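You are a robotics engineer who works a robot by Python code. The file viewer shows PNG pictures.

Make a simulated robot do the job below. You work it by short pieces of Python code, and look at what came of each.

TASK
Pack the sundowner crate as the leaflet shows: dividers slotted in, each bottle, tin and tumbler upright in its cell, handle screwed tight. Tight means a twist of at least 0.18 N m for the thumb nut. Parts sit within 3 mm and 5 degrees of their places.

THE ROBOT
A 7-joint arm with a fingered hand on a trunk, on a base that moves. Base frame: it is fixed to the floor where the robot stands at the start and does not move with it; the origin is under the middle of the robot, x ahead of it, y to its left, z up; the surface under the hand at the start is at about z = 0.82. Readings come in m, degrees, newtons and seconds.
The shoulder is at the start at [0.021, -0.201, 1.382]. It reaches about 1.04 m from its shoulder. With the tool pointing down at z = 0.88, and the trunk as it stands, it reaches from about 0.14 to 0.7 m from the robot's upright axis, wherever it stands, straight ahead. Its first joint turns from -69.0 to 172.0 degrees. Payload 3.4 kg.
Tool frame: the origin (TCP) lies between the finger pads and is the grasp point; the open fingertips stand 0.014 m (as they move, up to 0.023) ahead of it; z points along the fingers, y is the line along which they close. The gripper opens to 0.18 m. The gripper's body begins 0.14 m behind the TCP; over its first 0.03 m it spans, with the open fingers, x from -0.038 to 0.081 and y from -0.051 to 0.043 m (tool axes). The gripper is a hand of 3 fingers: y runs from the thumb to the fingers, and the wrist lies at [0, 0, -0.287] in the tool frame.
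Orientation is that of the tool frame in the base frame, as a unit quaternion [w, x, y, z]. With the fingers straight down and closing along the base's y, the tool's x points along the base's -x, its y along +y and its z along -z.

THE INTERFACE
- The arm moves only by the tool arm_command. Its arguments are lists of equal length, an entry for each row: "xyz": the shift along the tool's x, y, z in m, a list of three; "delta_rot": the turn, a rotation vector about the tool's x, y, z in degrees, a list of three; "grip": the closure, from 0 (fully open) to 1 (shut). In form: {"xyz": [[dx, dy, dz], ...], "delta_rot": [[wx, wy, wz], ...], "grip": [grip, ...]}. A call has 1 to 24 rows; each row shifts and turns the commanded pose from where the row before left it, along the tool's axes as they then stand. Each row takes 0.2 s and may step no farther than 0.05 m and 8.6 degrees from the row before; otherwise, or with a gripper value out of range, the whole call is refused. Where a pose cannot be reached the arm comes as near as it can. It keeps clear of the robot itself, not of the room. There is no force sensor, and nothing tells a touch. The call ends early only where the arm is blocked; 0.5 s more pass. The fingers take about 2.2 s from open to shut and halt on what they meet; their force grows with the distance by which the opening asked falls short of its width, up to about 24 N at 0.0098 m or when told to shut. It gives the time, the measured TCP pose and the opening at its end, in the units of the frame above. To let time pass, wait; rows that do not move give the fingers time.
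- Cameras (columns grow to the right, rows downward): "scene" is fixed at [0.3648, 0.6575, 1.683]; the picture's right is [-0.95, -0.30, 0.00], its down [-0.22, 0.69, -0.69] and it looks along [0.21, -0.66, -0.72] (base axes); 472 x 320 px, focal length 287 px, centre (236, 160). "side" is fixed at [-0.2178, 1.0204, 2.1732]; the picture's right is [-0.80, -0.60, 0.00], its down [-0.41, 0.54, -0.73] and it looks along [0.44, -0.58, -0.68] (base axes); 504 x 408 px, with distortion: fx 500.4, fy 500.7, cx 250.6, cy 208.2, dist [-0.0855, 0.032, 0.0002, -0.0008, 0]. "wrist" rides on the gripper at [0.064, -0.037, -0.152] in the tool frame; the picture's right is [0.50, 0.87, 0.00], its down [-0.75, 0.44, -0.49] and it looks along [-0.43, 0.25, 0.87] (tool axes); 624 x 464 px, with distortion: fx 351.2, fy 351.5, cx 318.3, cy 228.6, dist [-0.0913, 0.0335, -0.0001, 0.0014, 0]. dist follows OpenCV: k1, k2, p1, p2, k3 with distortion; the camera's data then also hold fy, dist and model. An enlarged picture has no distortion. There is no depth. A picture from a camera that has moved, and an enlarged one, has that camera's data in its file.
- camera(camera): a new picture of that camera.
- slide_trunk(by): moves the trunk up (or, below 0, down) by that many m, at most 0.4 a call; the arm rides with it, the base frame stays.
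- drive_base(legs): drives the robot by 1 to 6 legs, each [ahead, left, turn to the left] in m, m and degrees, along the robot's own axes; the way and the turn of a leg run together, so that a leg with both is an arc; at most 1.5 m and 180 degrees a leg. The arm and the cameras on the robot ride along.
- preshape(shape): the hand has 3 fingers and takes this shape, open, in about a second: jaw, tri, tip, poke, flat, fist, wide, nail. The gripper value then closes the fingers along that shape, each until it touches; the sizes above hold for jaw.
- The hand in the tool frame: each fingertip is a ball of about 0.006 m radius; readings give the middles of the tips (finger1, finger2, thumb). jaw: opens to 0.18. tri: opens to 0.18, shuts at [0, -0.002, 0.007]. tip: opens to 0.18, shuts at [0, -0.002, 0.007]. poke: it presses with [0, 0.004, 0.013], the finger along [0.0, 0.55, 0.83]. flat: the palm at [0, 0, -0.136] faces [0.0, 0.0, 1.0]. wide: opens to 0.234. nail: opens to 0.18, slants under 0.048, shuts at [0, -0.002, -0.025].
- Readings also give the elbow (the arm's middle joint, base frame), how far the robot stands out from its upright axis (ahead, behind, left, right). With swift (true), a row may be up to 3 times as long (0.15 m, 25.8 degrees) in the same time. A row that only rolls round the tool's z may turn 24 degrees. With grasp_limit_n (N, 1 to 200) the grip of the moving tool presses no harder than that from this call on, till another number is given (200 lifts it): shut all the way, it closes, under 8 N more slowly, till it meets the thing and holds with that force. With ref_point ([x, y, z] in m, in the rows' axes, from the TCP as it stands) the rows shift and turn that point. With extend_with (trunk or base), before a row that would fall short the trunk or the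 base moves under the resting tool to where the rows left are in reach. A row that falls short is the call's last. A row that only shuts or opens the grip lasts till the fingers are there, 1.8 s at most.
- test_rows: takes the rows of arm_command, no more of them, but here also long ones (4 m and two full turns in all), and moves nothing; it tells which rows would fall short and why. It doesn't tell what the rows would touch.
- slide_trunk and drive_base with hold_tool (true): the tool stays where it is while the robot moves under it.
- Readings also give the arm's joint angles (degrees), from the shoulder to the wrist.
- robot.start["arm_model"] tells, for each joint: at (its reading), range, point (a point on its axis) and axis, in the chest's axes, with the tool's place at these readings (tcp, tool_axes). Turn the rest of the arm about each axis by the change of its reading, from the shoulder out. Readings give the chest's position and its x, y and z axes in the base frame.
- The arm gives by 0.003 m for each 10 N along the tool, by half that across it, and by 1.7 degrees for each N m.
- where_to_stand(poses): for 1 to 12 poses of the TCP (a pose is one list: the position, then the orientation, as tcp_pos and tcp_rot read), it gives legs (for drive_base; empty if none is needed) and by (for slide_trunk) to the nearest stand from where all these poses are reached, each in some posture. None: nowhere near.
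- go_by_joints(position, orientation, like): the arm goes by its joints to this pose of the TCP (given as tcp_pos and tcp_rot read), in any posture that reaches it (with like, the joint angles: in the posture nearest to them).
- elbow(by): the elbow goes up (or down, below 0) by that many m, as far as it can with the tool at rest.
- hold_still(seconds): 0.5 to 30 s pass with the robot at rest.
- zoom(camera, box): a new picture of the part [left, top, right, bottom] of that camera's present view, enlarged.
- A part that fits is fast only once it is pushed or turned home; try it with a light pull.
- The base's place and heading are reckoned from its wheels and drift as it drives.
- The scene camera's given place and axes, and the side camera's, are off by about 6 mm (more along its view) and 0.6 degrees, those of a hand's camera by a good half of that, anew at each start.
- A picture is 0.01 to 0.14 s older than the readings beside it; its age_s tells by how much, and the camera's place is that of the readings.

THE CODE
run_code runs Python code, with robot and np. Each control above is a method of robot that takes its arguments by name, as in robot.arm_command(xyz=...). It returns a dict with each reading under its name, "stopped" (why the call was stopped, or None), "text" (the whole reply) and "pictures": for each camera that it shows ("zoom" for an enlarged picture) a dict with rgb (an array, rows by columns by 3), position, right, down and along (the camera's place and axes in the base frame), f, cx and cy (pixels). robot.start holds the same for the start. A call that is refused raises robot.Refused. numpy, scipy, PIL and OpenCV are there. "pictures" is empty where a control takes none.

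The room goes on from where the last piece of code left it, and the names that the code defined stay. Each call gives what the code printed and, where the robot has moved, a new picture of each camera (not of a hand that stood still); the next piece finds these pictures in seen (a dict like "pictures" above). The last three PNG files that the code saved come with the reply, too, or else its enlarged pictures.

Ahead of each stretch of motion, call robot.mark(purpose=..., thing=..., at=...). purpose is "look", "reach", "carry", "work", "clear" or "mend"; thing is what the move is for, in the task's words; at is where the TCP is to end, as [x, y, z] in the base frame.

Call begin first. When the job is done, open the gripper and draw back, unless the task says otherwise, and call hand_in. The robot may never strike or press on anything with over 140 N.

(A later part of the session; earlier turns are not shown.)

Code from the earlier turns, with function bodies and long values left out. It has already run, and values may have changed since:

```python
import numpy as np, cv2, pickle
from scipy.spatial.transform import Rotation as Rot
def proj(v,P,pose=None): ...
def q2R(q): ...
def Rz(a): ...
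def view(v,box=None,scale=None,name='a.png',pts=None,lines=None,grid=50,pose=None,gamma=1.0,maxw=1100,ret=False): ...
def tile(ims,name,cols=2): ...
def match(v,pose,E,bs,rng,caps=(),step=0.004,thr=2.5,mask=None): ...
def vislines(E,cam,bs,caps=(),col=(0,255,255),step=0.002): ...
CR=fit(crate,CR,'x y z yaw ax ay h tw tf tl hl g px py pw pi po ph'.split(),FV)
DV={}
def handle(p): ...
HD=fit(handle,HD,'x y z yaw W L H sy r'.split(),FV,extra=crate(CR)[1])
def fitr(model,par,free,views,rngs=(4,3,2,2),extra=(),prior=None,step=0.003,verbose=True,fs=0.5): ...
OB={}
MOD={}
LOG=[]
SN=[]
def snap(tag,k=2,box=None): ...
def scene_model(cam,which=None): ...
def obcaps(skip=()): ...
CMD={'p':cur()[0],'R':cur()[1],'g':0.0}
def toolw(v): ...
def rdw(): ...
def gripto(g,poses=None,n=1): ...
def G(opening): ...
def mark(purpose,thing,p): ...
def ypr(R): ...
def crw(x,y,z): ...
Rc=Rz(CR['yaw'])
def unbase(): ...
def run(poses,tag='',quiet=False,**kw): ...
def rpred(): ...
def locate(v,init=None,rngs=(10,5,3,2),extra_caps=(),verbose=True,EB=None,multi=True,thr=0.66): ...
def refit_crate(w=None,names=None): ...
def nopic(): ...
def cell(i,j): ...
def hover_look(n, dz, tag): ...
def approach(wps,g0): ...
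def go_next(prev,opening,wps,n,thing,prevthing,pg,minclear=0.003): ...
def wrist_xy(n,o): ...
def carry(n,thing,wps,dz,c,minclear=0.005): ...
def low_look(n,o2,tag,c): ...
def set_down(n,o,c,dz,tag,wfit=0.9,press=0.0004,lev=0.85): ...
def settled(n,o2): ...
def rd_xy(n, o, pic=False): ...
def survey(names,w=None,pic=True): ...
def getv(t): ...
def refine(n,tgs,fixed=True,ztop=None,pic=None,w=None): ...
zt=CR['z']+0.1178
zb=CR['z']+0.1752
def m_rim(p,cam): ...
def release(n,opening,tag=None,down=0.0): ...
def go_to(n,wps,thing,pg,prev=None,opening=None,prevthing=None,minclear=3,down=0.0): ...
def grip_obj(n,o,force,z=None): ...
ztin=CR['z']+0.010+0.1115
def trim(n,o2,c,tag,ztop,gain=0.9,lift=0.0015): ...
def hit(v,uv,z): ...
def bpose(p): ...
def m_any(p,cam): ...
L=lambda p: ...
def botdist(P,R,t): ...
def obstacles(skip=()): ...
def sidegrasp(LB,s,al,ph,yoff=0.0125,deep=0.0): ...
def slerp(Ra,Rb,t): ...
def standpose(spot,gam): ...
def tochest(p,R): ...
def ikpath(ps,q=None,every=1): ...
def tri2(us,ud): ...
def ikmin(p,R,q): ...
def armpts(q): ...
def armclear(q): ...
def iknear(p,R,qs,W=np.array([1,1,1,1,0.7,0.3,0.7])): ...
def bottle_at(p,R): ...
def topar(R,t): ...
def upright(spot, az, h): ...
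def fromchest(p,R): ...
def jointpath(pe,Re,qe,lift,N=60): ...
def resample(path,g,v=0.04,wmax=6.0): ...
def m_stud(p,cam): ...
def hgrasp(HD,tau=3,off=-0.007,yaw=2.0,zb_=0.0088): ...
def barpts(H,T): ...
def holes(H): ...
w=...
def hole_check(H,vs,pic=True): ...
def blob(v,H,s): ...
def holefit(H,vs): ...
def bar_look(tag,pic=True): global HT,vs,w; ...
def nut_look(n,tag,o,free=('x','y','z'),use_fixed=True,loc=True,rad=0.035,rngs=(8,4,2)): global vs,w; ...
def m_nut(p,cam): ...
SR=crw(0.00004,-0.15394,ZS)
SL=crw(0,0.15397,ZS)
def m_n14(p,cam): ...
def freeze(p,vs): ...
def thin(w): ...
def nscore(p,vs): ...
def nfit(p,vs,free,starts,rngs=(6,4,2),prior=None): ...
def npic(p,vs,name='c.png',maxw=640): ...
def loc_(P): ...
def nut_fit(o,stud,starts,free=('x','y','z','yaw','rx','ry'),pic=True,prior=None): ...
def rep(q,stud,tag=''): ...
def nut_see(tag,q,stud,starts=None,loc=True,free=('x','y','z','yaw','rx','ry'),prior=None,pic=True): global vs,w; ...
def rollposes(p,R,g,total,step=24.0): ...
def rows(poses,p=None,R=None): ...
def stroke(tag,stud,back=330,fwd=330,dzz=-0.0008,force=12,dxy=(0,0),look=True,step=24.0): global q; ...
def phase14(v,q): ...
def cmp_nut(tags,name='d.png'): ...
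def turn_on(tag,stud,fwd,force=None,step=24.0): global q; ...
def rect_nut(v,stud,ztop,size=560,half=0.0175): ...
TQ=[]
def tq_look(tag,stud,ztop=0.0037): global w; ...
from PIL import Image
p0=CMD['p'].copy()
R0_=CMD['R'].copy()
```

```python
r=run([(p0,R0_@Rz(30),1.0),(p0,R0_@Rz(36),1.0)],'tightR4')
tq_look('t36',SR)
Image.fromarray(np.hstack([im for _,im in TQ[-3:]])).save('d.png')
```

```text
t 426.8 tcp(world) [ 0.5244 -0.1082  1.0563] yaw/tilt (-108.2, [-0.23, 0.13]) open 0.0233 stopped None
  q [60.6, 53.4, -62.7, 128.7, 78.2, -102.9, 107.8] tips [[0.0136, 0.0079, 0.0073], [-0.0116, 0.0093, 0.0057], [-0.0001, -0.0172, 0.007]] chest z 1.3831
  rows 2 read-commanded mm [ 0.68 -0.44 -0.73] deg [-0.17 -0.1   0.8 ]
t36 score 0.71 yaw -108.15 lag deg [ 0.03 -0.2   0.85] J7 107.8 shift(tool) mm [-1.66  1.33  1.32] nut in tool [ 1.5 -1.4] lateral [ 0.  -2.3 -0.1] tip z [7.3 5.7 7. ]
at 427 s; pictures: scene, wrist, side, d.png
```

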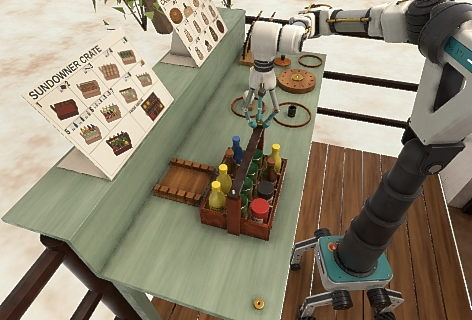

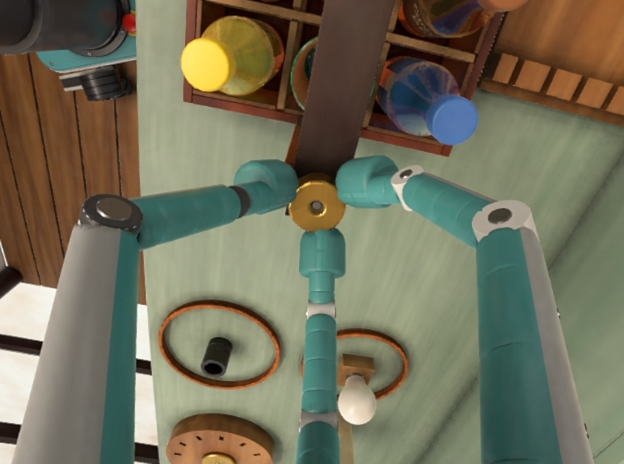

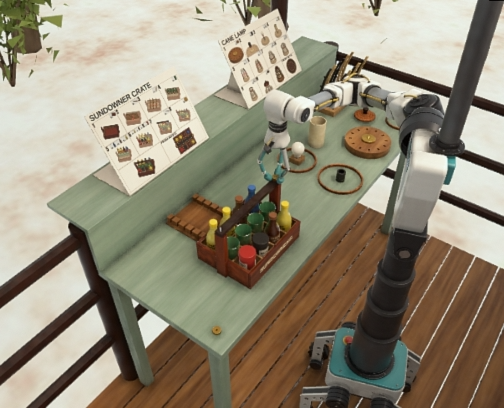

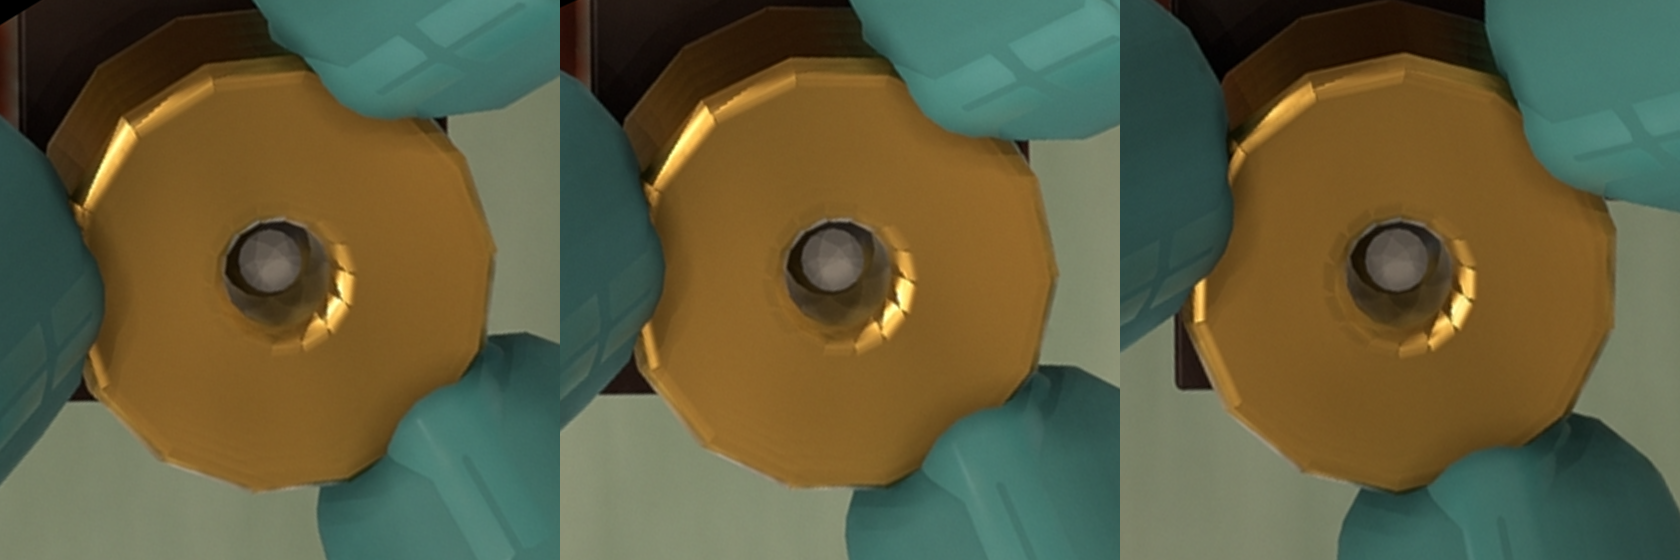

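```python
r=run([(p0,R0_@Rz(a),1.0) for a in(43,50,56)],'tightR5')
tq_look('t56',SR)
Image.fromarray(np.hstack([im for _,im in TQ[-3:]])).save('d.png')
```

```text
t 428.1 tcp(world) [ 0.5246 -0.0967  1.0573] yaw/tilt (-128.48, [-0.3, 0.63]) open 0.0164 stopped None
  q [60.6, 53.2, -62.4, 128.5, 78.3, -102.3, 128.1] tips [[0.0063, 0.0133, 0.0058], [-0.0081, -0.0142, -0.0002], [-0.0001, -0.0076, 0.0041]] chest z 1.3798
  rows 3 read-commanded mm [ 0.89 11.05  0.28] deg [ 0.33 -0.04  0.51]
t56 score 0.75 yaw -128.4 lag deg [ 0.14 -0.3   0.6 ] J7 128.1 shift(tool) mm [ 8.78 -6.68  0.59] nut in tool [-9.1  6.5] lateral [ 8.4 16.3 -0.1] tip z [ 5.8 -0.2  4.1]
at 428 s; pictures: scene, wrist, side, d.png
```

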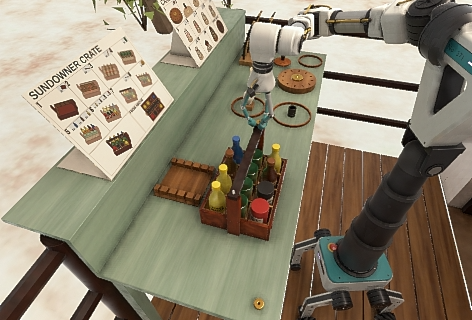

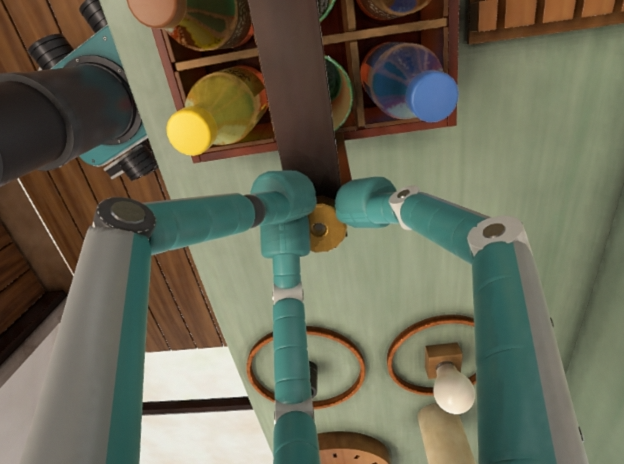

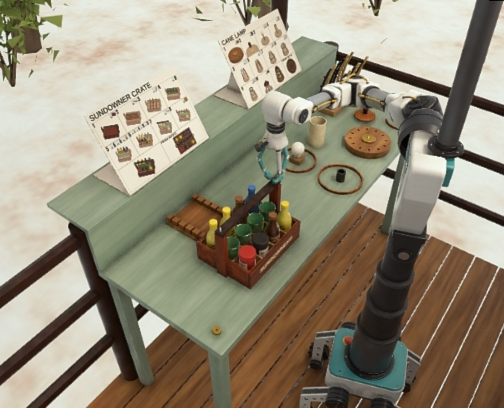

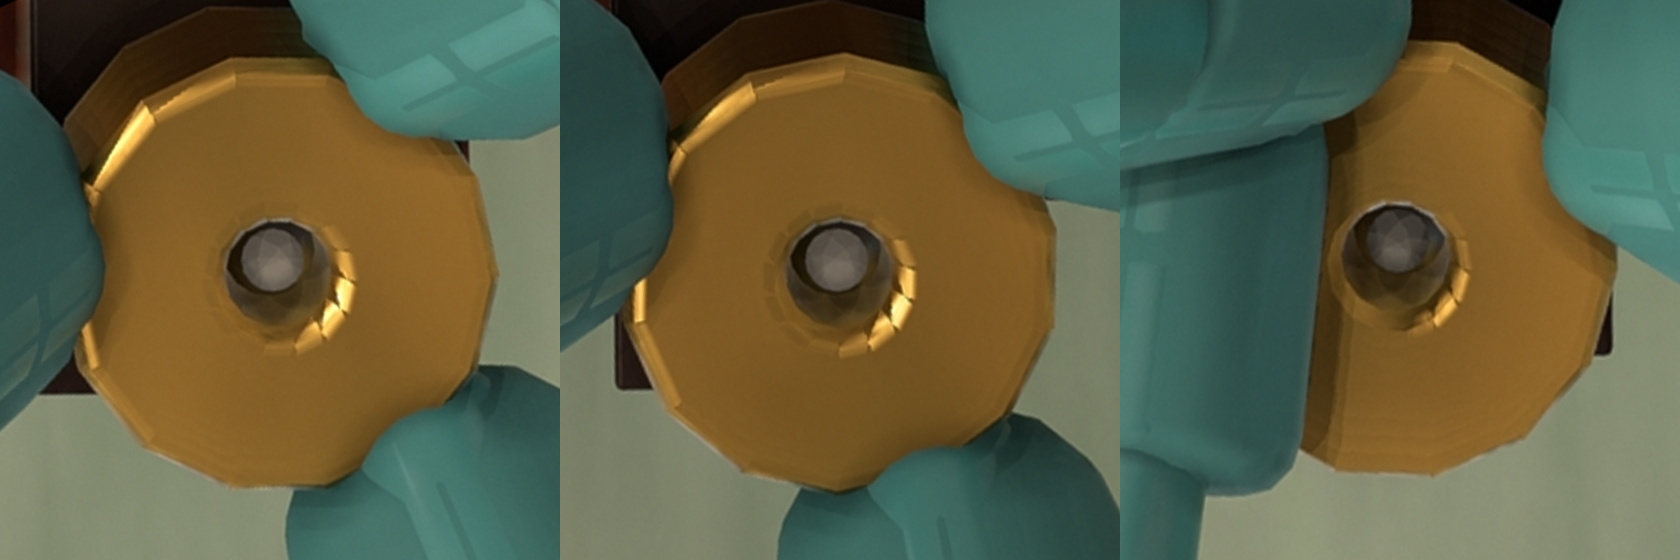

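```python
for t,r_ in LOG[-9:]:
    print(t, r_['time'], r_['tcp_pos'], r_['robot x, y, heading'], r_['chest position'], np.round(r_['chest axes'],4).tolist(), r_['elbow'], r_['opening'])
view(w,name='e.png',grid=0,maxw=1300)
```

```text
turnR5 417.4 [0.5269, -0.1057, 1.0519] [0.0181, -0.0774, 20.4] [0.0281, -0.0779, 1.3799] [[0.9379, 0.3468, -0.0045], [-0.3468, 0.9379, 0.0044], [0.0058, -0.0026, 1.0]] [0.4261, -0.4551, 1.2858] 0.0238
turnR5b 419.6 [0.5289, -0.1039, 1.0533] [0.0182, -0.0773, 20.4] [0.0279, -0.0761, 1.3826] [[0.9379, 0.3469, -0.0057], [-0.3469, 0.9379, 0.0034], [0.0065, -0.0012, 1.0]] [0.4233, -0.4515, 1.2619] 0.0193
tightRback 422.0 [0.527, -0.1064, 1.0522] [0.0181, -0.0773, 20.4] [0.0282, -0.0777, 1.3817] [[0.9379, 0.3469, -0.0041], [-0.3468, 0.9379, 0.0046], [0.0054, -0.0029, 1.0]] [0.426, -0.4544, 1.276] 0.0383
tightR0 423.2 [0.5273, -0.1062, 1.0525] [0.0181, -0.0774, 20.4] [0.0283, -0.0774, 1.3817] [[0.9379, 0.3469, -0.0042], [-0.3468, 0.9379, 0.0044], [0.0055, -0.0026, 1.0]] [0.426, -0.4544, 1.276] 0.0229
tightR1 424.2 [0.5273, -0.1064, 1.0523] [0.0181, -0.0774, 20.4] [0.0274, -0.0788, 1.3812] [[0.9379, 0.3468, -0.0043], [-0.3468, 0.9379, 0.0052], [0.0058, -0.0034, 1.0]] [0.4227, -0.4511, 1.275] 0.0226
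tightR2 425.0 [0.5269, -0.1066, 1.0523] [0.0181, -0.0774, 20.4] [0.0285, -0.0791, 1.3831] [[0.9379, 0.3468, -0.0044], [-0.3468, 0.9379, 0.0057], [0.0062, -0.0038, 1.0]] [0.4243, -0.4536, 1.2731] 0.0228
tightR3 425.8 [0.5268, -0.1067, 1.0523] [0.0181, -0.0773, 20.4] [0.0286, -0.0788, 1.3831] [[0.9379, 0.3469, -0.0047], [-0.3469, 0.9379, 0.0056], [0.0063, -0.0037, 1.0]] [0.4278, -0.4483, 1.2749] 0.0228
tightR4 426.8 [0.5269, -0.1066, 1.0523] [0.0181, -0.0774, 20.4] [0.0287, -0.0788, 1.3831] [[0.9379, 0.3468, -0.0047], [-0.3468, 0.9379, 0.0056], [0.0063, -0.0036, 1.0]] [0.4223, -0.4475, 1.2703] 0.0233
tightR5 428.1 [0.527, -0.0951, 1.0533] [0.0213, -0.0728, 20.2] [0.0274, -0.0703, 1.3798] [[0.9377, 0.3473, -0.0063], [-0.3473, 0.9377, 0.0004], [0.0061, 0.0018, 1.0]] [0.4265, -0.4474, 1.268] 0.0164
at 428 s; pictures: e.png
```

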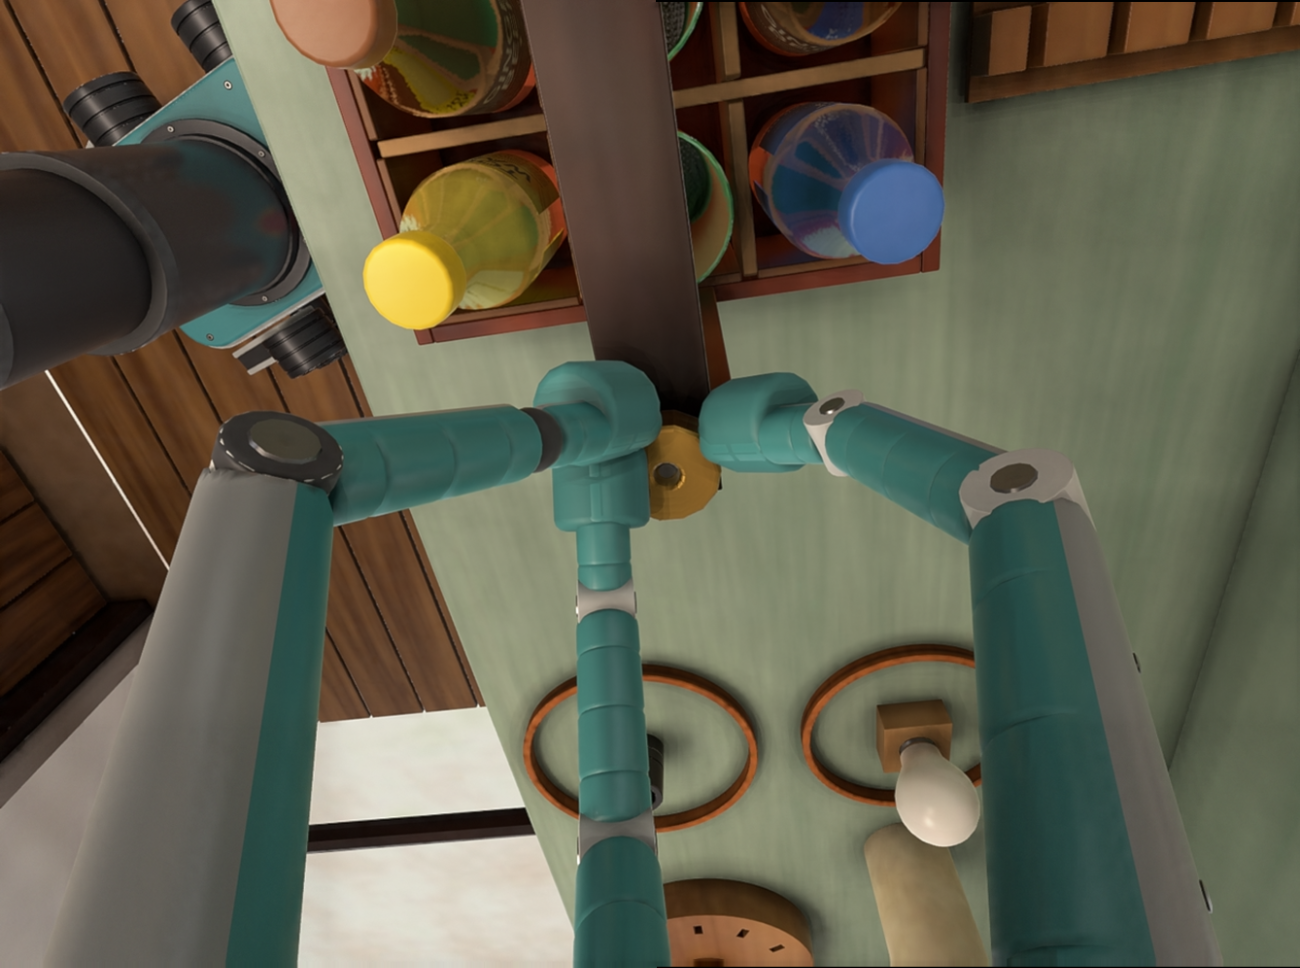

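```python
mark('mend','right thumb nut',p0)
r=run(gripto(G(0.052)),'openR2')
tq_look('open2',SR)
CR0=dict(CR)
vv=refit_crate(w)
print(LOG[-1][1]['robot x, y, heading'],LOG[-1][1]['chest position'])
Image.fromarray(np.hstack([im for _,im in TQ[-3:]])).save('d.png')
```

```text
t 429.7 tcp(world) [ 0.523  -0.1076  1.0578] yaw/tilt (-129.1, [-0.15, 0.32]) open 0.0532 stopped None
  q [60.7, 53.6, -62.4, 128.6, 78.4, -102.9, 128.4] tips [[0.0284, 0.017, 0.0067], [-0.0291, 0.0176, 0.0084], [0.0003, -0.0331, 0.0069]] chest z 1.3791
  rows 1 read-commanded mm [-0.71  0.17  0.77] deg [ 0.02 -0.18 -0.1 ]
open2 score 0.65 yaw -128.63 lag deg [ 0.23 -0.38  0.37] J7 128.4 shift(tool) mm [ 1.8  -0.31  0.76] nut in tool [-2.   0.2] lateral [ 0.5 -0.7  0.3] tip z [6.7 8.4 6.9]
  crate moved mm/deg -0.46 -0.28 -0.276
  CRATE UPDATED
[0.0225, -0.0717, 20.2] [0.0264, -0.0784, 1.3791]
at 430 s; pictures: scene, wrist, side, d.png
```

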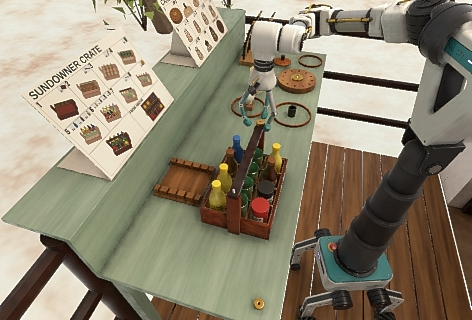

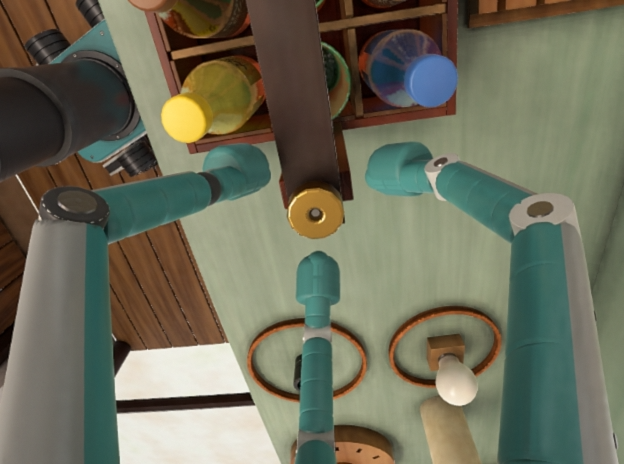

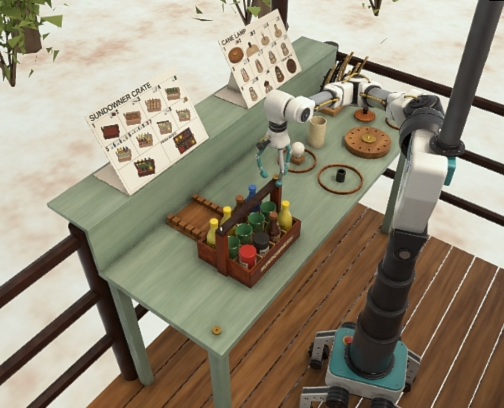

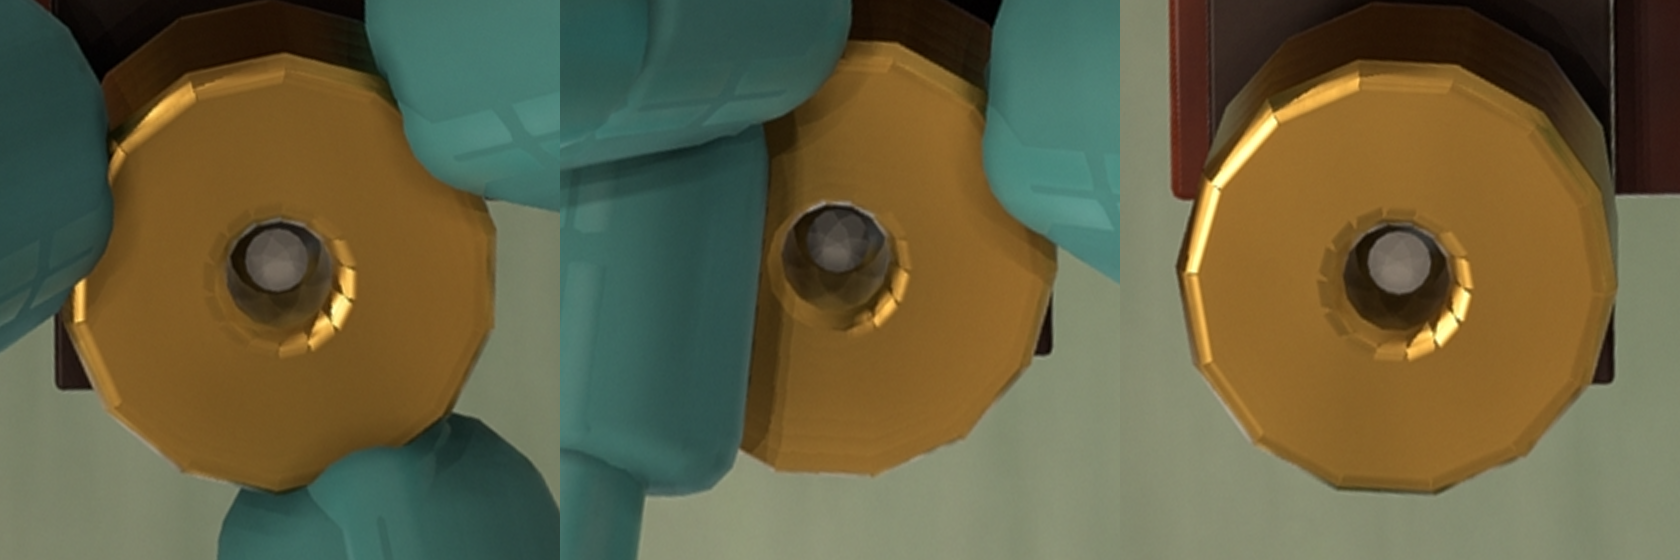

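```python
prev=None
for t,r_ in LOG[-45:]:
    if 'pure' not in r_: continue
    Rp=r_['pure'][1]; Rr=q2R(r_['tcp_rot'])
    lag=np.degrees(Rot.from_matrix(Rr@Rp.T).as_rotvec())
    j7=r_['joint angles'][6]
    print('%-12s t %.1f J7 %7.1f dJ7 %7.1f lag %s open %.4f'%(t,r_['time'],j7,(j7-prev) if prev is not None else 0,lag.round(2),r_['opening']))
    prev=j7
```

```text
gripyelB     t 266.5 J7    76.0 dJ7     0.0 lag [-0.08 -0.24  0.4 ] open 0.0215
hoveryelB    t 270.4 J7   105.7 dJ7    29.7 lag [-0.08 -0.24  0.4 ] open 0.0000
prelying     t 311.1 J7   119.9 dJ7    14.2 lag [-0.06 -0.13  0.82] open 0.0896
griplying    t 314.0 J7   120.1 dJ7     0.2 lag [-0.15 -0.29  0.53] open 0.0599
liftlying    t 315.6 J7   119.2 dJ7    -0.9 lag [-0.04 -0.26  0.51] open 0.0617
uprighted    t 320.7 J7    11.2 dJ7  -108.0 lag [-0.1   0.04  0.35] open 0.0618
stood        t 323.4 J7     9.0 dJ7    -2.2 lag [0.08 0.05 0.49] open 0.0852
overyelB     t 329.2 J7    65.0 dJ7    56.0 lag [-0.18 -0.14  0.62] open 0.0781
gripyelB2    t 333.0 J7    64.1 dJ7    -0.9 lag [-0.18 -0.14  0.62] open 0.0499
hoveryelB    t 337.6 J7   118.9 dJ7    54.8 lag [-0.25 -0.05  0.62] open 0.0495
downyelB     t 339.5 J7   116.7 dJ7    -2.2 lag [-0.19  0.05  0.62] open 0.0495
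relyelB      t 340.7 J7   116.7 dJ7     0.0 lag [-0.19  0.05  0.62] open 0.0686
prehandle    t 344.3 J7   119.6 dJ7     2.9 lag [-0.22 -0.08  0.26] open 0.1119
griphandle   t 349.1 J7   116.9 dJ7    -2.7 lag [-0.16 -0.15  0.65] open 0.0337
lifthandle   t 351.7 J7   114.4 dJ7    -2.5 lag [-0.18 -0.03  0.68] open 0.0317
hoverhandle  t 354.8 J7    96.6 dJ7   -17.8 lag [-0.1  -0.31  0.56] open 0.0317
alignhandle  t 355.4 J7    96.4 dJ7    -0.2 lag [-0.1  -0.31  0.56] open 0.0317
onstuds      t 357.0 J7    96.2 dJ7    -0.2 lag [-0.1  -0.31  0.56] open 0.0318
barhome      t 358.9 J7    95.7 dJ7    -0.5 lag [-0.1  -0.31  0.56] open 0.0317
relhandle    t 360.2 J7    95.7 dJ7     0.0 lag [-0.1  -0.31  0.56] open 0.0625
prenutR      t 366.6 J7   -65.5 dJ7  -161.2 lag [-0.2  -0.11  0.26] open 0.0466
gripnutR     t 369.1 J7   -66.3 dJ7    -0.8 lag [-0.1  -0.06  0.26] open 0.0241
hovernutR    t 373.0 J7  -149.0 dJ7   -82.7 lag [-0.17 -0.19  0.34] open 0.0234
alignnutR    t 373.9 J7  -148.6 dJ7     0.4 lag [-0.17 -0.19  0.34] open 0.0237
onnutR       t 375.5 J7  -148.8 dJ7    -0.2 lag [-0.17 -0.19  0.34] open 0.0255
onnutR2      t 376.6 J7  -149.0 dJ7    -0.2 lag [-0.17 -0.19  0.34] open 0.0247
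centreR      t 378.4 J7  -150.0 dJ7    -1.0 lag [-0.07  0.08  0.34] open 0.0394
turnR1       t 382.5 J7   165.0 dJ7   315.0 lag [ 0.03 -0.18  0.7 ] open 0.0225
turnR2back   t 387.1 J7  -163.4 dJ7  -328.4 lag [-0.15 -0.12  0.48] open 0.0368
turnR2       t 391.7 J7   164.7 dJ7   328.1 lag [ 0.01 -0.06  0.59] open 0.0233
turnR3back   t 396.3 J7  -163.6 dJ7  -328.3 lag [-0.36  0.02  0.6 ] open 0.0379
turnR3       t 400.8 J7   165.1 dJ7   328.7 lag [ 0.04 -0.29  0.48] open 0.0237
turnR4back   t 405.4 J7  -163.7 dJ7  -328.8 lag [ 0.17 -0.28  0.48] open 0.0381
turnR4       t 409.6 J7   165.0 dJ7   328.7 lag [ 0.14 -0.16  0.7 ] open 0.0242
turnR5back   t 414.2 J7  -163.4 dJ7  -328.4 lag [-0.38 -0.09  0.49] open 0.0381
turnR5       t 417.4 J7     5.8 dJ7   169.2 lag [-0.07 -0.46  0.84] open 0.0238
turnR5b      t 419.6 J7   164.7 dJ7   158.9 lag [ 0.06 -0.4   0.82] open 0.0193
tightRback   t 422.0 J7    72.6 dJ7   -92.1 lag [-0.14 -0.31  0.56] open 0.0383
tightR0      t 423.2 J7    72.7 dJ7     0.1 lag [-0.23 -0.24  0.41] open 0.0229
tightR1      t 424.2 J7    82.4 dJ7     9.7 lag [-0.23 -0.08  0.46] open 0.0226
tightR2      t 425.0 J7    88.9 dJ7     6.5 lag [-0.05  0.07  1.13] open 0.0228
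tightR3      t 425.8 J7    96.0 dJ7     7.1 lag [-0.36 -0.09  1.08] open 0.0228
tightR4      t 426.8 J7   107.8 dJ7    11.8 lag [-0.18 -0.11  1.34] open 0.0233
tightR5      t 428.1 J7   128.1 dJ7    20.3 lag [ 0.32 -0.04  1.05] open 0.0164
openR2       t 429.7 J7   128.4 dJ7     0.3 lag [ 0.01 -0.18  0.44] open 0.0532
at 430 s; pictures: none, as the robot has not moved
```

```python
def move_all(C0,C1):
    global SR,SL,Rc
    dR=Rz(C1['yaw']-C0['yaw']); a=np.array([C0['x'],C0['y'],0]); b=np.array([C1['x'],C1['y'],0])
    def mv(o,yaw=False):
        p=dR@(np.array([o['x'],o['y'],0])-a)+b; o['x'],o['y']=float(p[0]),float(p[1])
        if yaw: o['yaw']+=C1['yaw']-C0['yaw']
    for n in DV: mv(DV[n],True)
    mv(HD,True)
    for n in OB:
        if not n.startswith('nut') or OB[n].get('on'): mv(OB[n])
    SR=crw(0,-0.154,0.2253); SL=crw(0,0.154,0.2253); Rc=Rz(CR['yaw'])
print(SR,SL)
move_all(CR0,CR); print(SR,SL)
OB['nutR'].update(x=SR[0],y=SR[1],z=SR[2]+0.0037,held=False,on=True)
tq_look('open2b',SR)
vv=refit_crate(w)
print(zt,zb,ztin)
for n in OB:
    if n.startswith('nut'): continue
    z_=zt if n.startswith('tum') else (ztin if n in('red','black') else zb)
    refine(n,['open2b'] if n in('yelC','yelA','yelB','blue','brA','brB') else [],ztop=z_,w=w)
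```

```text
[ 0.5235 -0.1078  1.0511] [0.5204 0.2001 1.0511]
[ 0.5222 -0.1082  1.0511] [0.5207 0.1998 1.0511]
open2b score 0.65 yaw -128.91 lag deg [ 0.23 -0.38  0.09] J7 128.4 shift(tool) mm [ 0.8  -1.04  0.78] nut in tool [-2.1  0.2] lateral [ 0.5 -0.7  0.3] tip z [6.7 8.4 6.9]
  crate moved mm/deg 0.06 -3.19 0.01
  CRATE UPDATED
0.9435635645980761 1.0009635645980761 0.9472635645980761
tumA [ -0.8 -34.6 117.8] error [-1.1  1.4] 1.8 [('scene', [-0.8, -34.6]), ('side', [-0.7, -34.6])]
tumB [   0.3 -107.8  117.8] error [-0.   0.2] 0.2 [('scene', [-0.1, -105.7]), ('side', [-0.7, -106.0])]
tumC [ -1.5 108.  117.8] error [-1.8  0. ] 1.8 [('scene', [-1.6, 108.1]), ('side', [-1.5, 108.0])]
tumD [  0.2  35.8 117.8] error [-0.1 -0.2] 0.2 [('scene', [-0.1, 37.6]), ('side', [0.4, 35.8])]
red [-71.5 113.8 121.5] error [0.2 5.8] 5.8 [('scene', [-71.5, 114.0]), ('side', [-70.4, 108.8])]
black [-71.6  34.3 121.5] error [ 0.1 -1.7] 1.7 [('scene', [-71.7, 34.3]), ('side', [-71.4, 34.1])]
yelA [ 71.6  36.1 175.2] error [-0.7  0.1] 0.7 [('scene', [71.7, 35.9]), ('side', [71.6, 36.3]), ('open2b', [71.4, 39.2])]
yelB [ -72.1 -105.7  175.2] error [-0.4  2.3] 2.3 [('scene', [-71.9, -108.4]), ('side', [-72.0, -108.3]), ('open2b', [-72.0, -105.2])]
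yelC [ 70.  108.7 175.2] error [-2.3  0.7] 2.4 [('scene', [70.0, 108.6]), ('side', [69.9, 108.8]), ('open2b', [69.8, 111.8])]
brA [-70.6 -35.1 175.2] error [1.1 0.9] 1.5 [('scene', [-70.4, -37.2]), ('side', [-70.1, -38.0]), ('open2b', [-69.3, -35.3])]
brB [ 72.7 -33.9 175.2] error [0.4 2.1] 2.1 [('scene', [73.4, -36.6]), ('side', [73.5, -36.4]), ('open2b', [72.7, -33.8])]
blue [  71.4 -106.1  175.2] error [-0.9  1.9] 2.1 [('scene', [71.8, -109.0]), ('side', [71.6, -108.9]), ('open2b', [71.4, -106.1])]
at 430 s; pictures: 2403_zoom.png, 2404_zoom.png, 2405_zoom.png
```

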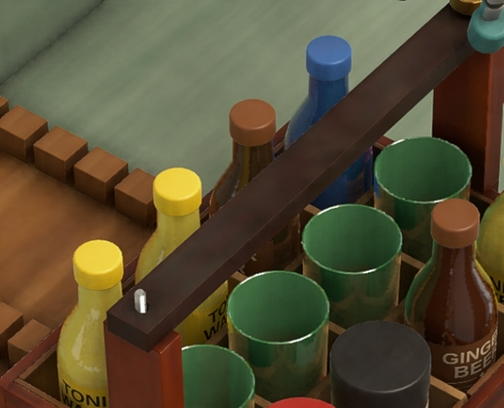

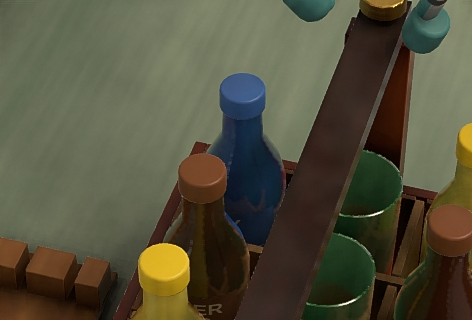

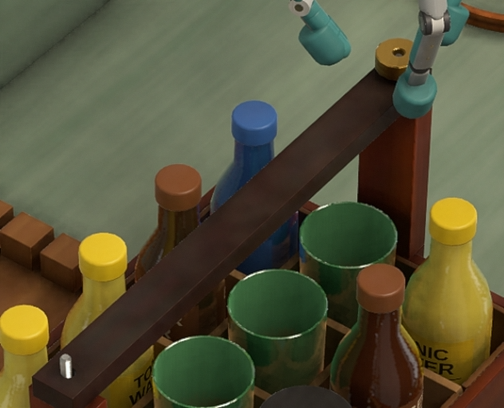

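```python
CR1=dict(CR); CRa={**CR,'x':0.5214810840178256,'y':0.04580795642040332,'yaw':0.2827698677930372}
move_all(CRa,CR1); print(CR['x'],CR['y'],CR['yaw'],SR,SL)
Cb=dict(CR); vv=refit_crate(w); move_all(Cb,CR)
w=snap('open2c',2); ps0=rpred(); locate(w,init=ps0,rngs=(16,10,5,3,2),thr=0.7,extra_caps=[(SR,SR,0.017)]); 
p,R=toolw(w); print('tool vision - reading mm',(p-rdw()[0])*1000, ypr(R), 'stud - tool',(SR-p)*1000)
for n in OB:
    if n.startswith('nut'): continue
    z_=zt if n.startswith('tum') else (ztin if n in('red','black') else zb)
    refine(n,['open2c'] if n in('yelC','yelA','yelB','blue','brA','brB') else [],ztop=z_,w=w)
E,B=scene_model(None)
ims=[view(v,ret=True,gamma=0.7,grid=0,pose=v['pose'],lines=vislines(E,v['pose'][1],B,v['caps'],step=0.002),maxw=950) for v in vv[:2]]
tile(ims,'a.png',2); print(len(vv))
```

```text
0.521540096545444 0.04261894866357947 0.29269421474861884 [ 0.5223 -0.1114  1.0511] [0.5208 0.1966 1.0511]
  crate moved mm/deg 0.0 0.01 0.001
  wrist fit score 0.66 of 951
tool vision - reading mm [ 0.4543  0.1442 -1.2442] (-128.91, [0.06, -0.29]) stud - tool [-1.0954 -3.9504 -5.5298]
tumA [ -0.8 -34.6 117.8] error [-1.1  1.4] 1.8 [('scene', [-0.8, -34.6]), ('side', [-0.8, -34.6])]
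tumB [   0.2 -107.8  117.8] error [-0.1  0.2] 0.3 [('scene', [0.2, -107.8]), ('side', [0.2, -107.8])]
tumC [ -1.5 108.1 117.8] error [-1.8  0.1] 1.8 [('scene', [-1.5, 108.1]), ('side', [-1.4, 108.0])]
tumD [  0.3  35.7 117.8] error [-0.  -0.3] 0.3 [('scene', [0.2, 35.7]), ('side', [0.4, 35.7])]
red [-71.  108.3 121.5] error [0.7 0.3] 0.8 [('scene', [-71.0, 108.1]), ('side', [-71.0, 108.3])]
black [-71.6  34.3 121.5] error [ 0.1 -1.7] 1.7 [('scene', [-71.7, 34.3]), ('side', [-71.4, 34.1])]
yelA [ 71.6  36.1 175.2] error [-0.7  0.1] 0.7 [('scene', [71.6, 36.0]), ('side', [71.6, 36.2]), ('open2c', [71.4, 36.0])]
yelB [ -71.8 -108.3  175.2] error [-0.1 -0.3] 0.3 [('scene', [-71.9, -108.3]), ('side', [-72.0, -108.3]), ('open2c', [-71.3, -108.4])]
yelC [ 70.1 108.6 175.2] error [-2.2  0.6] 2.3 [('scene', [70.2, 108.6]), ('side', [69.9, 108.8]), ('open2c', [69.9, 108.6])]
brA [-70.1 -38.1 175.2] error [ 1.6 -2.1] 2.6 [('scene', [-70.3, -37.1]), ('side', [-70.1, -38.0]), ('open2c', [-68.5, -38.7])]
brB [ 73.5 -36.7 175.2] error [ 1.2 -0.7] 1.4 [('scene', [73.3, -36.7]), ('side', [73.4, -36.4]), ('open2c', [72.2, -37.6])]
blue [  71.5 -109.3  175.2] error [-0.8 -1.3] 1.5 [('scene', [71.7, -108.9]), ('side', [71.6, -108.9]), ('open2c', [71.4, -109.4])]
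2
at 430 s; pictures: a.png
```

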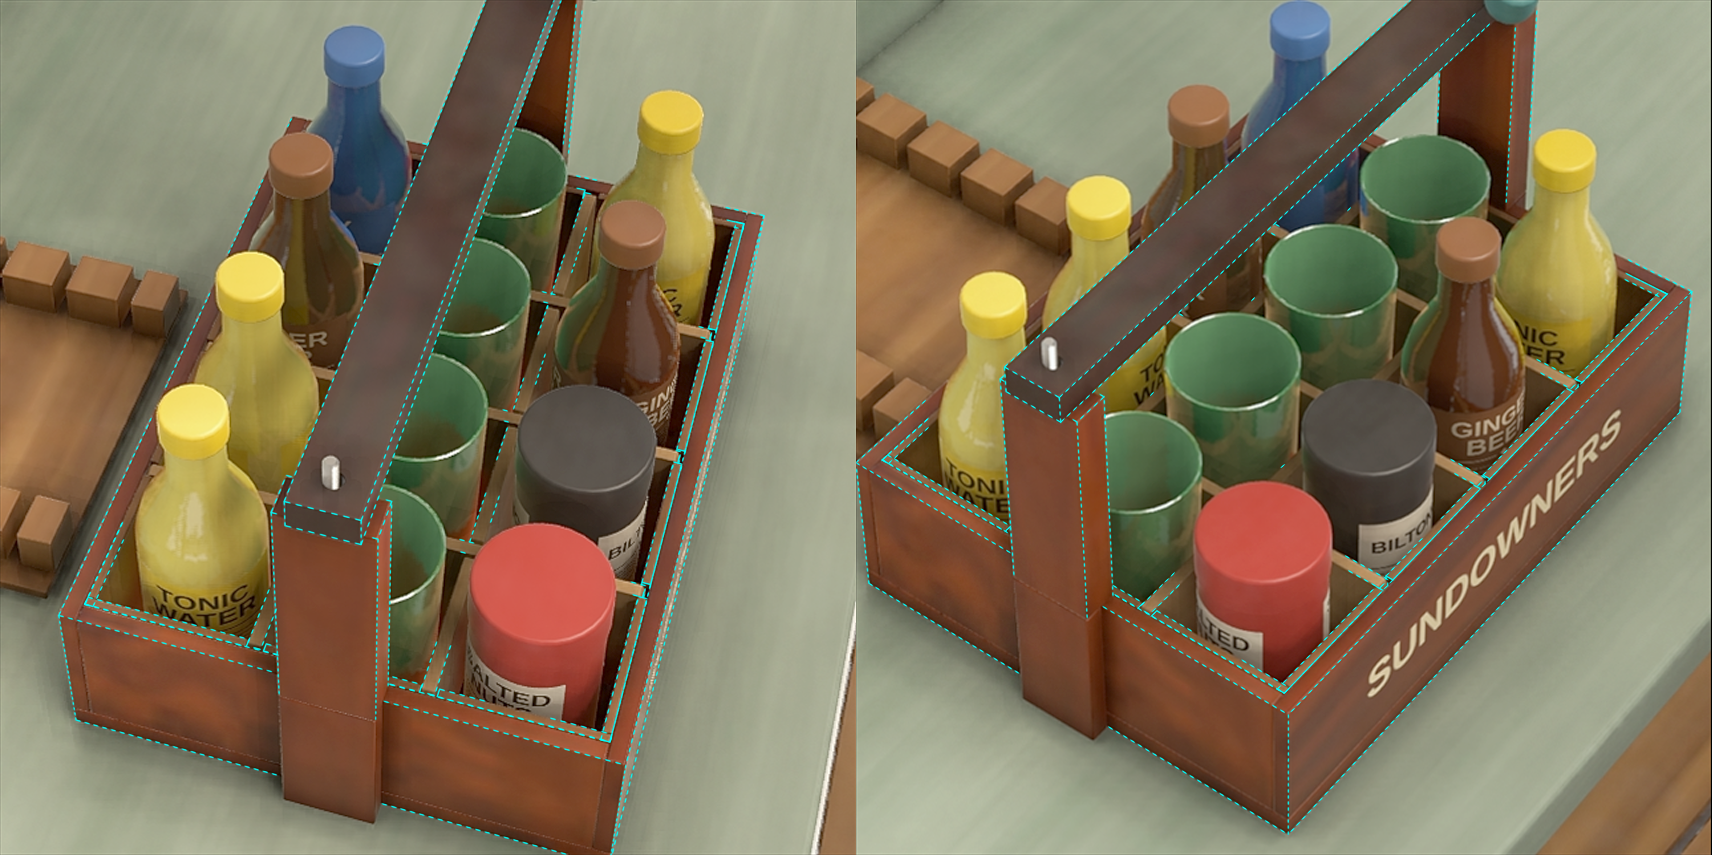

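```python
print([(i,v['tag'],round(v.get('score',0),2)) for i,v in enumerate(SN)][-70:])
print(OB['brA'], Rc.T@(np.array([OB['brA'][k] for k in 'xyz'])-crw(0,0,0))*1000)
```

```text
[(65, 'downtumA', 0.71), (66, 'atyelA', 0.94), (67, 'hoveryelA', 0.81), (68, 'downyelA', 0.78), (69, 'atyelC', 0.87), (70, 'hoveryelC', 0.8), (71, 'downyelC', 0.79), (72, 'atbrB', 0.6), (73, 'hoverbrB', 0.79), (74, 'downbrB', 0.77), (75, 'atblue', 0.65), (76, 'hoverblue', 0.74), (77, 'downblue', 0.74), (78, 'standB', 0.76), (79, 'fixB', 0.82), (80, 'fixBup', 0.8), (81, 'fixBdown', 0.79), (82, 'atred', 0), (83, 'hoverred', 0.81), (84, 'downred', 0.78), (85, 'atblack', 0), (86, 'hoverblack', 0.76), (87, 'downblack', 0.73), (88, 'atbrA', 0), (89, 'hoverbrA', 0.81), (90, 'downbrA', 0.75), (91, 'trimbrA', 0.79), (92, 'atyelB', 0), (93, 'lost', 0), (94, 'prelying', 0.65), (95, 'griplying', 0), (96, 'liftlying', 0), (97, 'uprighted', 0), (98, 'stood', 0), (99, 'overyelB', 0), (100, 'hoveryelB', 0.75), (101, 'downyelB', 0.72), (102, 'prehandle', 0.75), (103, 'griphandle', 0.56), (104, 'lifthandle', 0.7), (105, 'hoverhandle', 0.72), (106, 'alignhandle', 0.69), (107, 'onstuds', 0.69), (108, 'barhome', 0.64), (109, 'relhandle', 0.67), (110, 'prenutR', 0.79), (111, 'prenutR2', 0), (112, 'gripnutR', 0), (113, 'hovernutR', 0.68), (114, 'alignnutR', 0.72), (115, 'onnutR', 0.72), (116, 'onnutR2', 0.72), (117, 'centreR', 0.66), (118, 'turnR1', 0.71), (119, 'turnR2', 0.71), (120, 'turnR3', 0.72), (121, 'turnR4', 0.72), (122, 'turnR5', 0.66), (123, 'turnR5b', 0.74), (124, 'seatR', 0.74), (125, 'openR', 0.76), (126, 't0', 0.75), (127, 't10', 0.72), (128, 't17', 0.75), (129, 't24', 0.75), (130, 't36', 0.71), (131, 't56', 0.75), (132, 'open2', 0.65), (133, 'open2b', 0.65), (134, 'open2c', 0.66)]
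{'r': 0.013320522604959351, 'rb': 0.02698151116182893, 'H': 0.16438668920271474, 'hc': 0.013674367691534909, 'x': 0.45123513775679136, 'y': 0.004259298381989823, 'z': np.float64(1.0009635645980761), 'name': 'brA', 'held': False, 'rx': 0.0, 'ry': 0.0} [-70.5 -38.  175.2]
at 430 s; pictures: none, as the robot has not moved
```

```python
def shifted(v,C0,C1):
    dR=Rz(C1['yaw']-C0['yaw']); a=np.array([C0['x'],C0['y'],0]); b=np.array([C1['x'],C1['y'],0]); f=lambda p:dR@(np.array(p)-a)+b
    u=dict(v); u['pose']=(dR@v['pose'][0],f(v['pose'][1])); u['fcaps']=[(f(c[0]),f(c[1]),c[2]) for c in v['fcaps']]; return u
Lc=lambda o1:(Rc.T@(np.array([o1['x'],o1['y'],o1['z']])-crw(0,0,0))*1000)
def multi(n,idx,free=('x','y'),show=False):
    o=dict(OB[n]); OB[n]['held']=True; oc=obcaps(); OB[n]['held']=False; B=scene_model(None)[1]; c0=np.array([o['x'],o['y'],o['z']]); vs_=[]; ims=[]
    for i in idx:
        v=shifted(SN[i],CR0,CR) if i<131 else dict(SN[i])
        if not v.get('score'): continue
        v['caps']=v['fcaps']+oc
        uv=proj(v,c0[None],v['pose'])[0]; H,W=v['rgb'].shape[:2]
        if not(30<uv[0]<W-30 and 30<uv[1]<H-30): continue
        Bv=B if i>=108 else [b for b in B][:len(B)-len(handle(HD)[1])]
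        try: o1=fitr(MOD[n],o,['x','y'],[(v,v['pose'],v['caps'])],rngs=(8,4,2),extra=Bv,prior={'x':0.02,'y':0.02},verbose=False)
        except Exception as e: continue
        m=match(v,v['pose'],MOD[n](o1,v['pose'][1]),list(Bv),2,v['caps'],0.003)
        print('  ',i,v['tag'],Lc(o1).round(1),'n',len(m['idx']),'cam local',(Rc.T@(v['pose'][1]-crw(0,0,0))*1000).round(0))
        if len(m['idx'])>12: vs_.append(v)
        if show: ims.append(view(v,[uv[0]-150,uv[1]-150,uv[0]+150,uv[1]+150],ret=True,gamma=0.7,grid=0,pose=v['pose'],lines=vislines(MOD[n](o1,v['pose'][1]),v['pose'][1],Bv,v['caps'],step=0.001),maxw=380))
    o2=fitr(MOD[n],o,['x','y','z'],[(v,v['pose'],v['caps']) for v in vs_],rngs=(6,4,2),extra=B,prior={'x':0.02,'y':0.02,'z':0.02},verbose=False); print(n,'joint xyz',Lc(o2).round(2))
    o3=fitr(MOD[n],o,['x','y'],[(v,v['pose'],v['caps']) for v in vs_],rngs=(6,4,2),extra=B,prior={'x':0.02,'y':0.02},verbose=False); print(n,'joint xy',Lc(o3).round(2))
    if show and ims: tile(ims[:20],'a.png',5)
    return o2,o3
oA=multi('brA',range(100,135),show=True)
```

```text
100 hoveryelB [-70.5 -37.8 175.2] n 91 cam local [-91. -36. 332.]
   101 downyelB [-70.5 -38.1 175.2] n 75 cam local [-91. -35. 250.]
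   105 hoverhandle [-69.8 -37.2 175.2] n 81 cam local [-22.  69. 394.]
   106 alignhandle [-69.8 -37.  175.2] n 86 cam local [-21.  68. 392.]
   107 onstuds [-69.8 -37.  175.2] n 80 cam local [-21.  68. 383.]
   108 barhome [-69.9 -37.  175.2] n 68 cam local [-21.  67. 363.]
   109 relhandle [-69.8 -36.8 175.2] n 46 cam local [-22.  66. 361.]
   113 hovernutR [-70.7 -38.  175.2] n 16 cam local [  75. -154.  393.]
   114 alignnutR [-71.9 -37.1 175.2] n 9 cam local [  72. -154.  393.]
   115 onnutR [-70.7 -38.  175.2] n 14 cam local [  72. -154.  387.]
   116 onnutR2 [-70.8 -38.  175.2] n 14 cam local [  73. -154.  384.]
   117 centreR [-70.7 -38.  175.2] n 26 cam local [  77. -156.  382.]
   118 turnR1 [-70.3 -38.1 175.2] n 48 cam local [  56. -103.  380.]
   119 turnR2 [-70.3 -38.1 175.2] n 47 cam local [  57. -103.  379.]
   120 turnR3 [-70.4 -38.1 175.2] n 46 cam local [  56. -103.  378.]
   121 turnR4 [-70.4 -38.1 175.2] n 47 cam local [  56. -103.  379.]
   122 turnR5 [-70.5 -37.9 175.2] n 76 cam local [ -68. -183.  379.]
   123 turnR5b [-70.3 -38.1 175.2] n 45 cam local [  58. -101.  378.]
   124 seatR [-70.3 -38.1 175.2] n 46 cam local [  58. -101.  378.]
brA joint xyz [-70.55 -37.97 175.22]
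brA joint xy [-70.55 -37.97 175.2 ]
at 430 s; pictures: a.png
```

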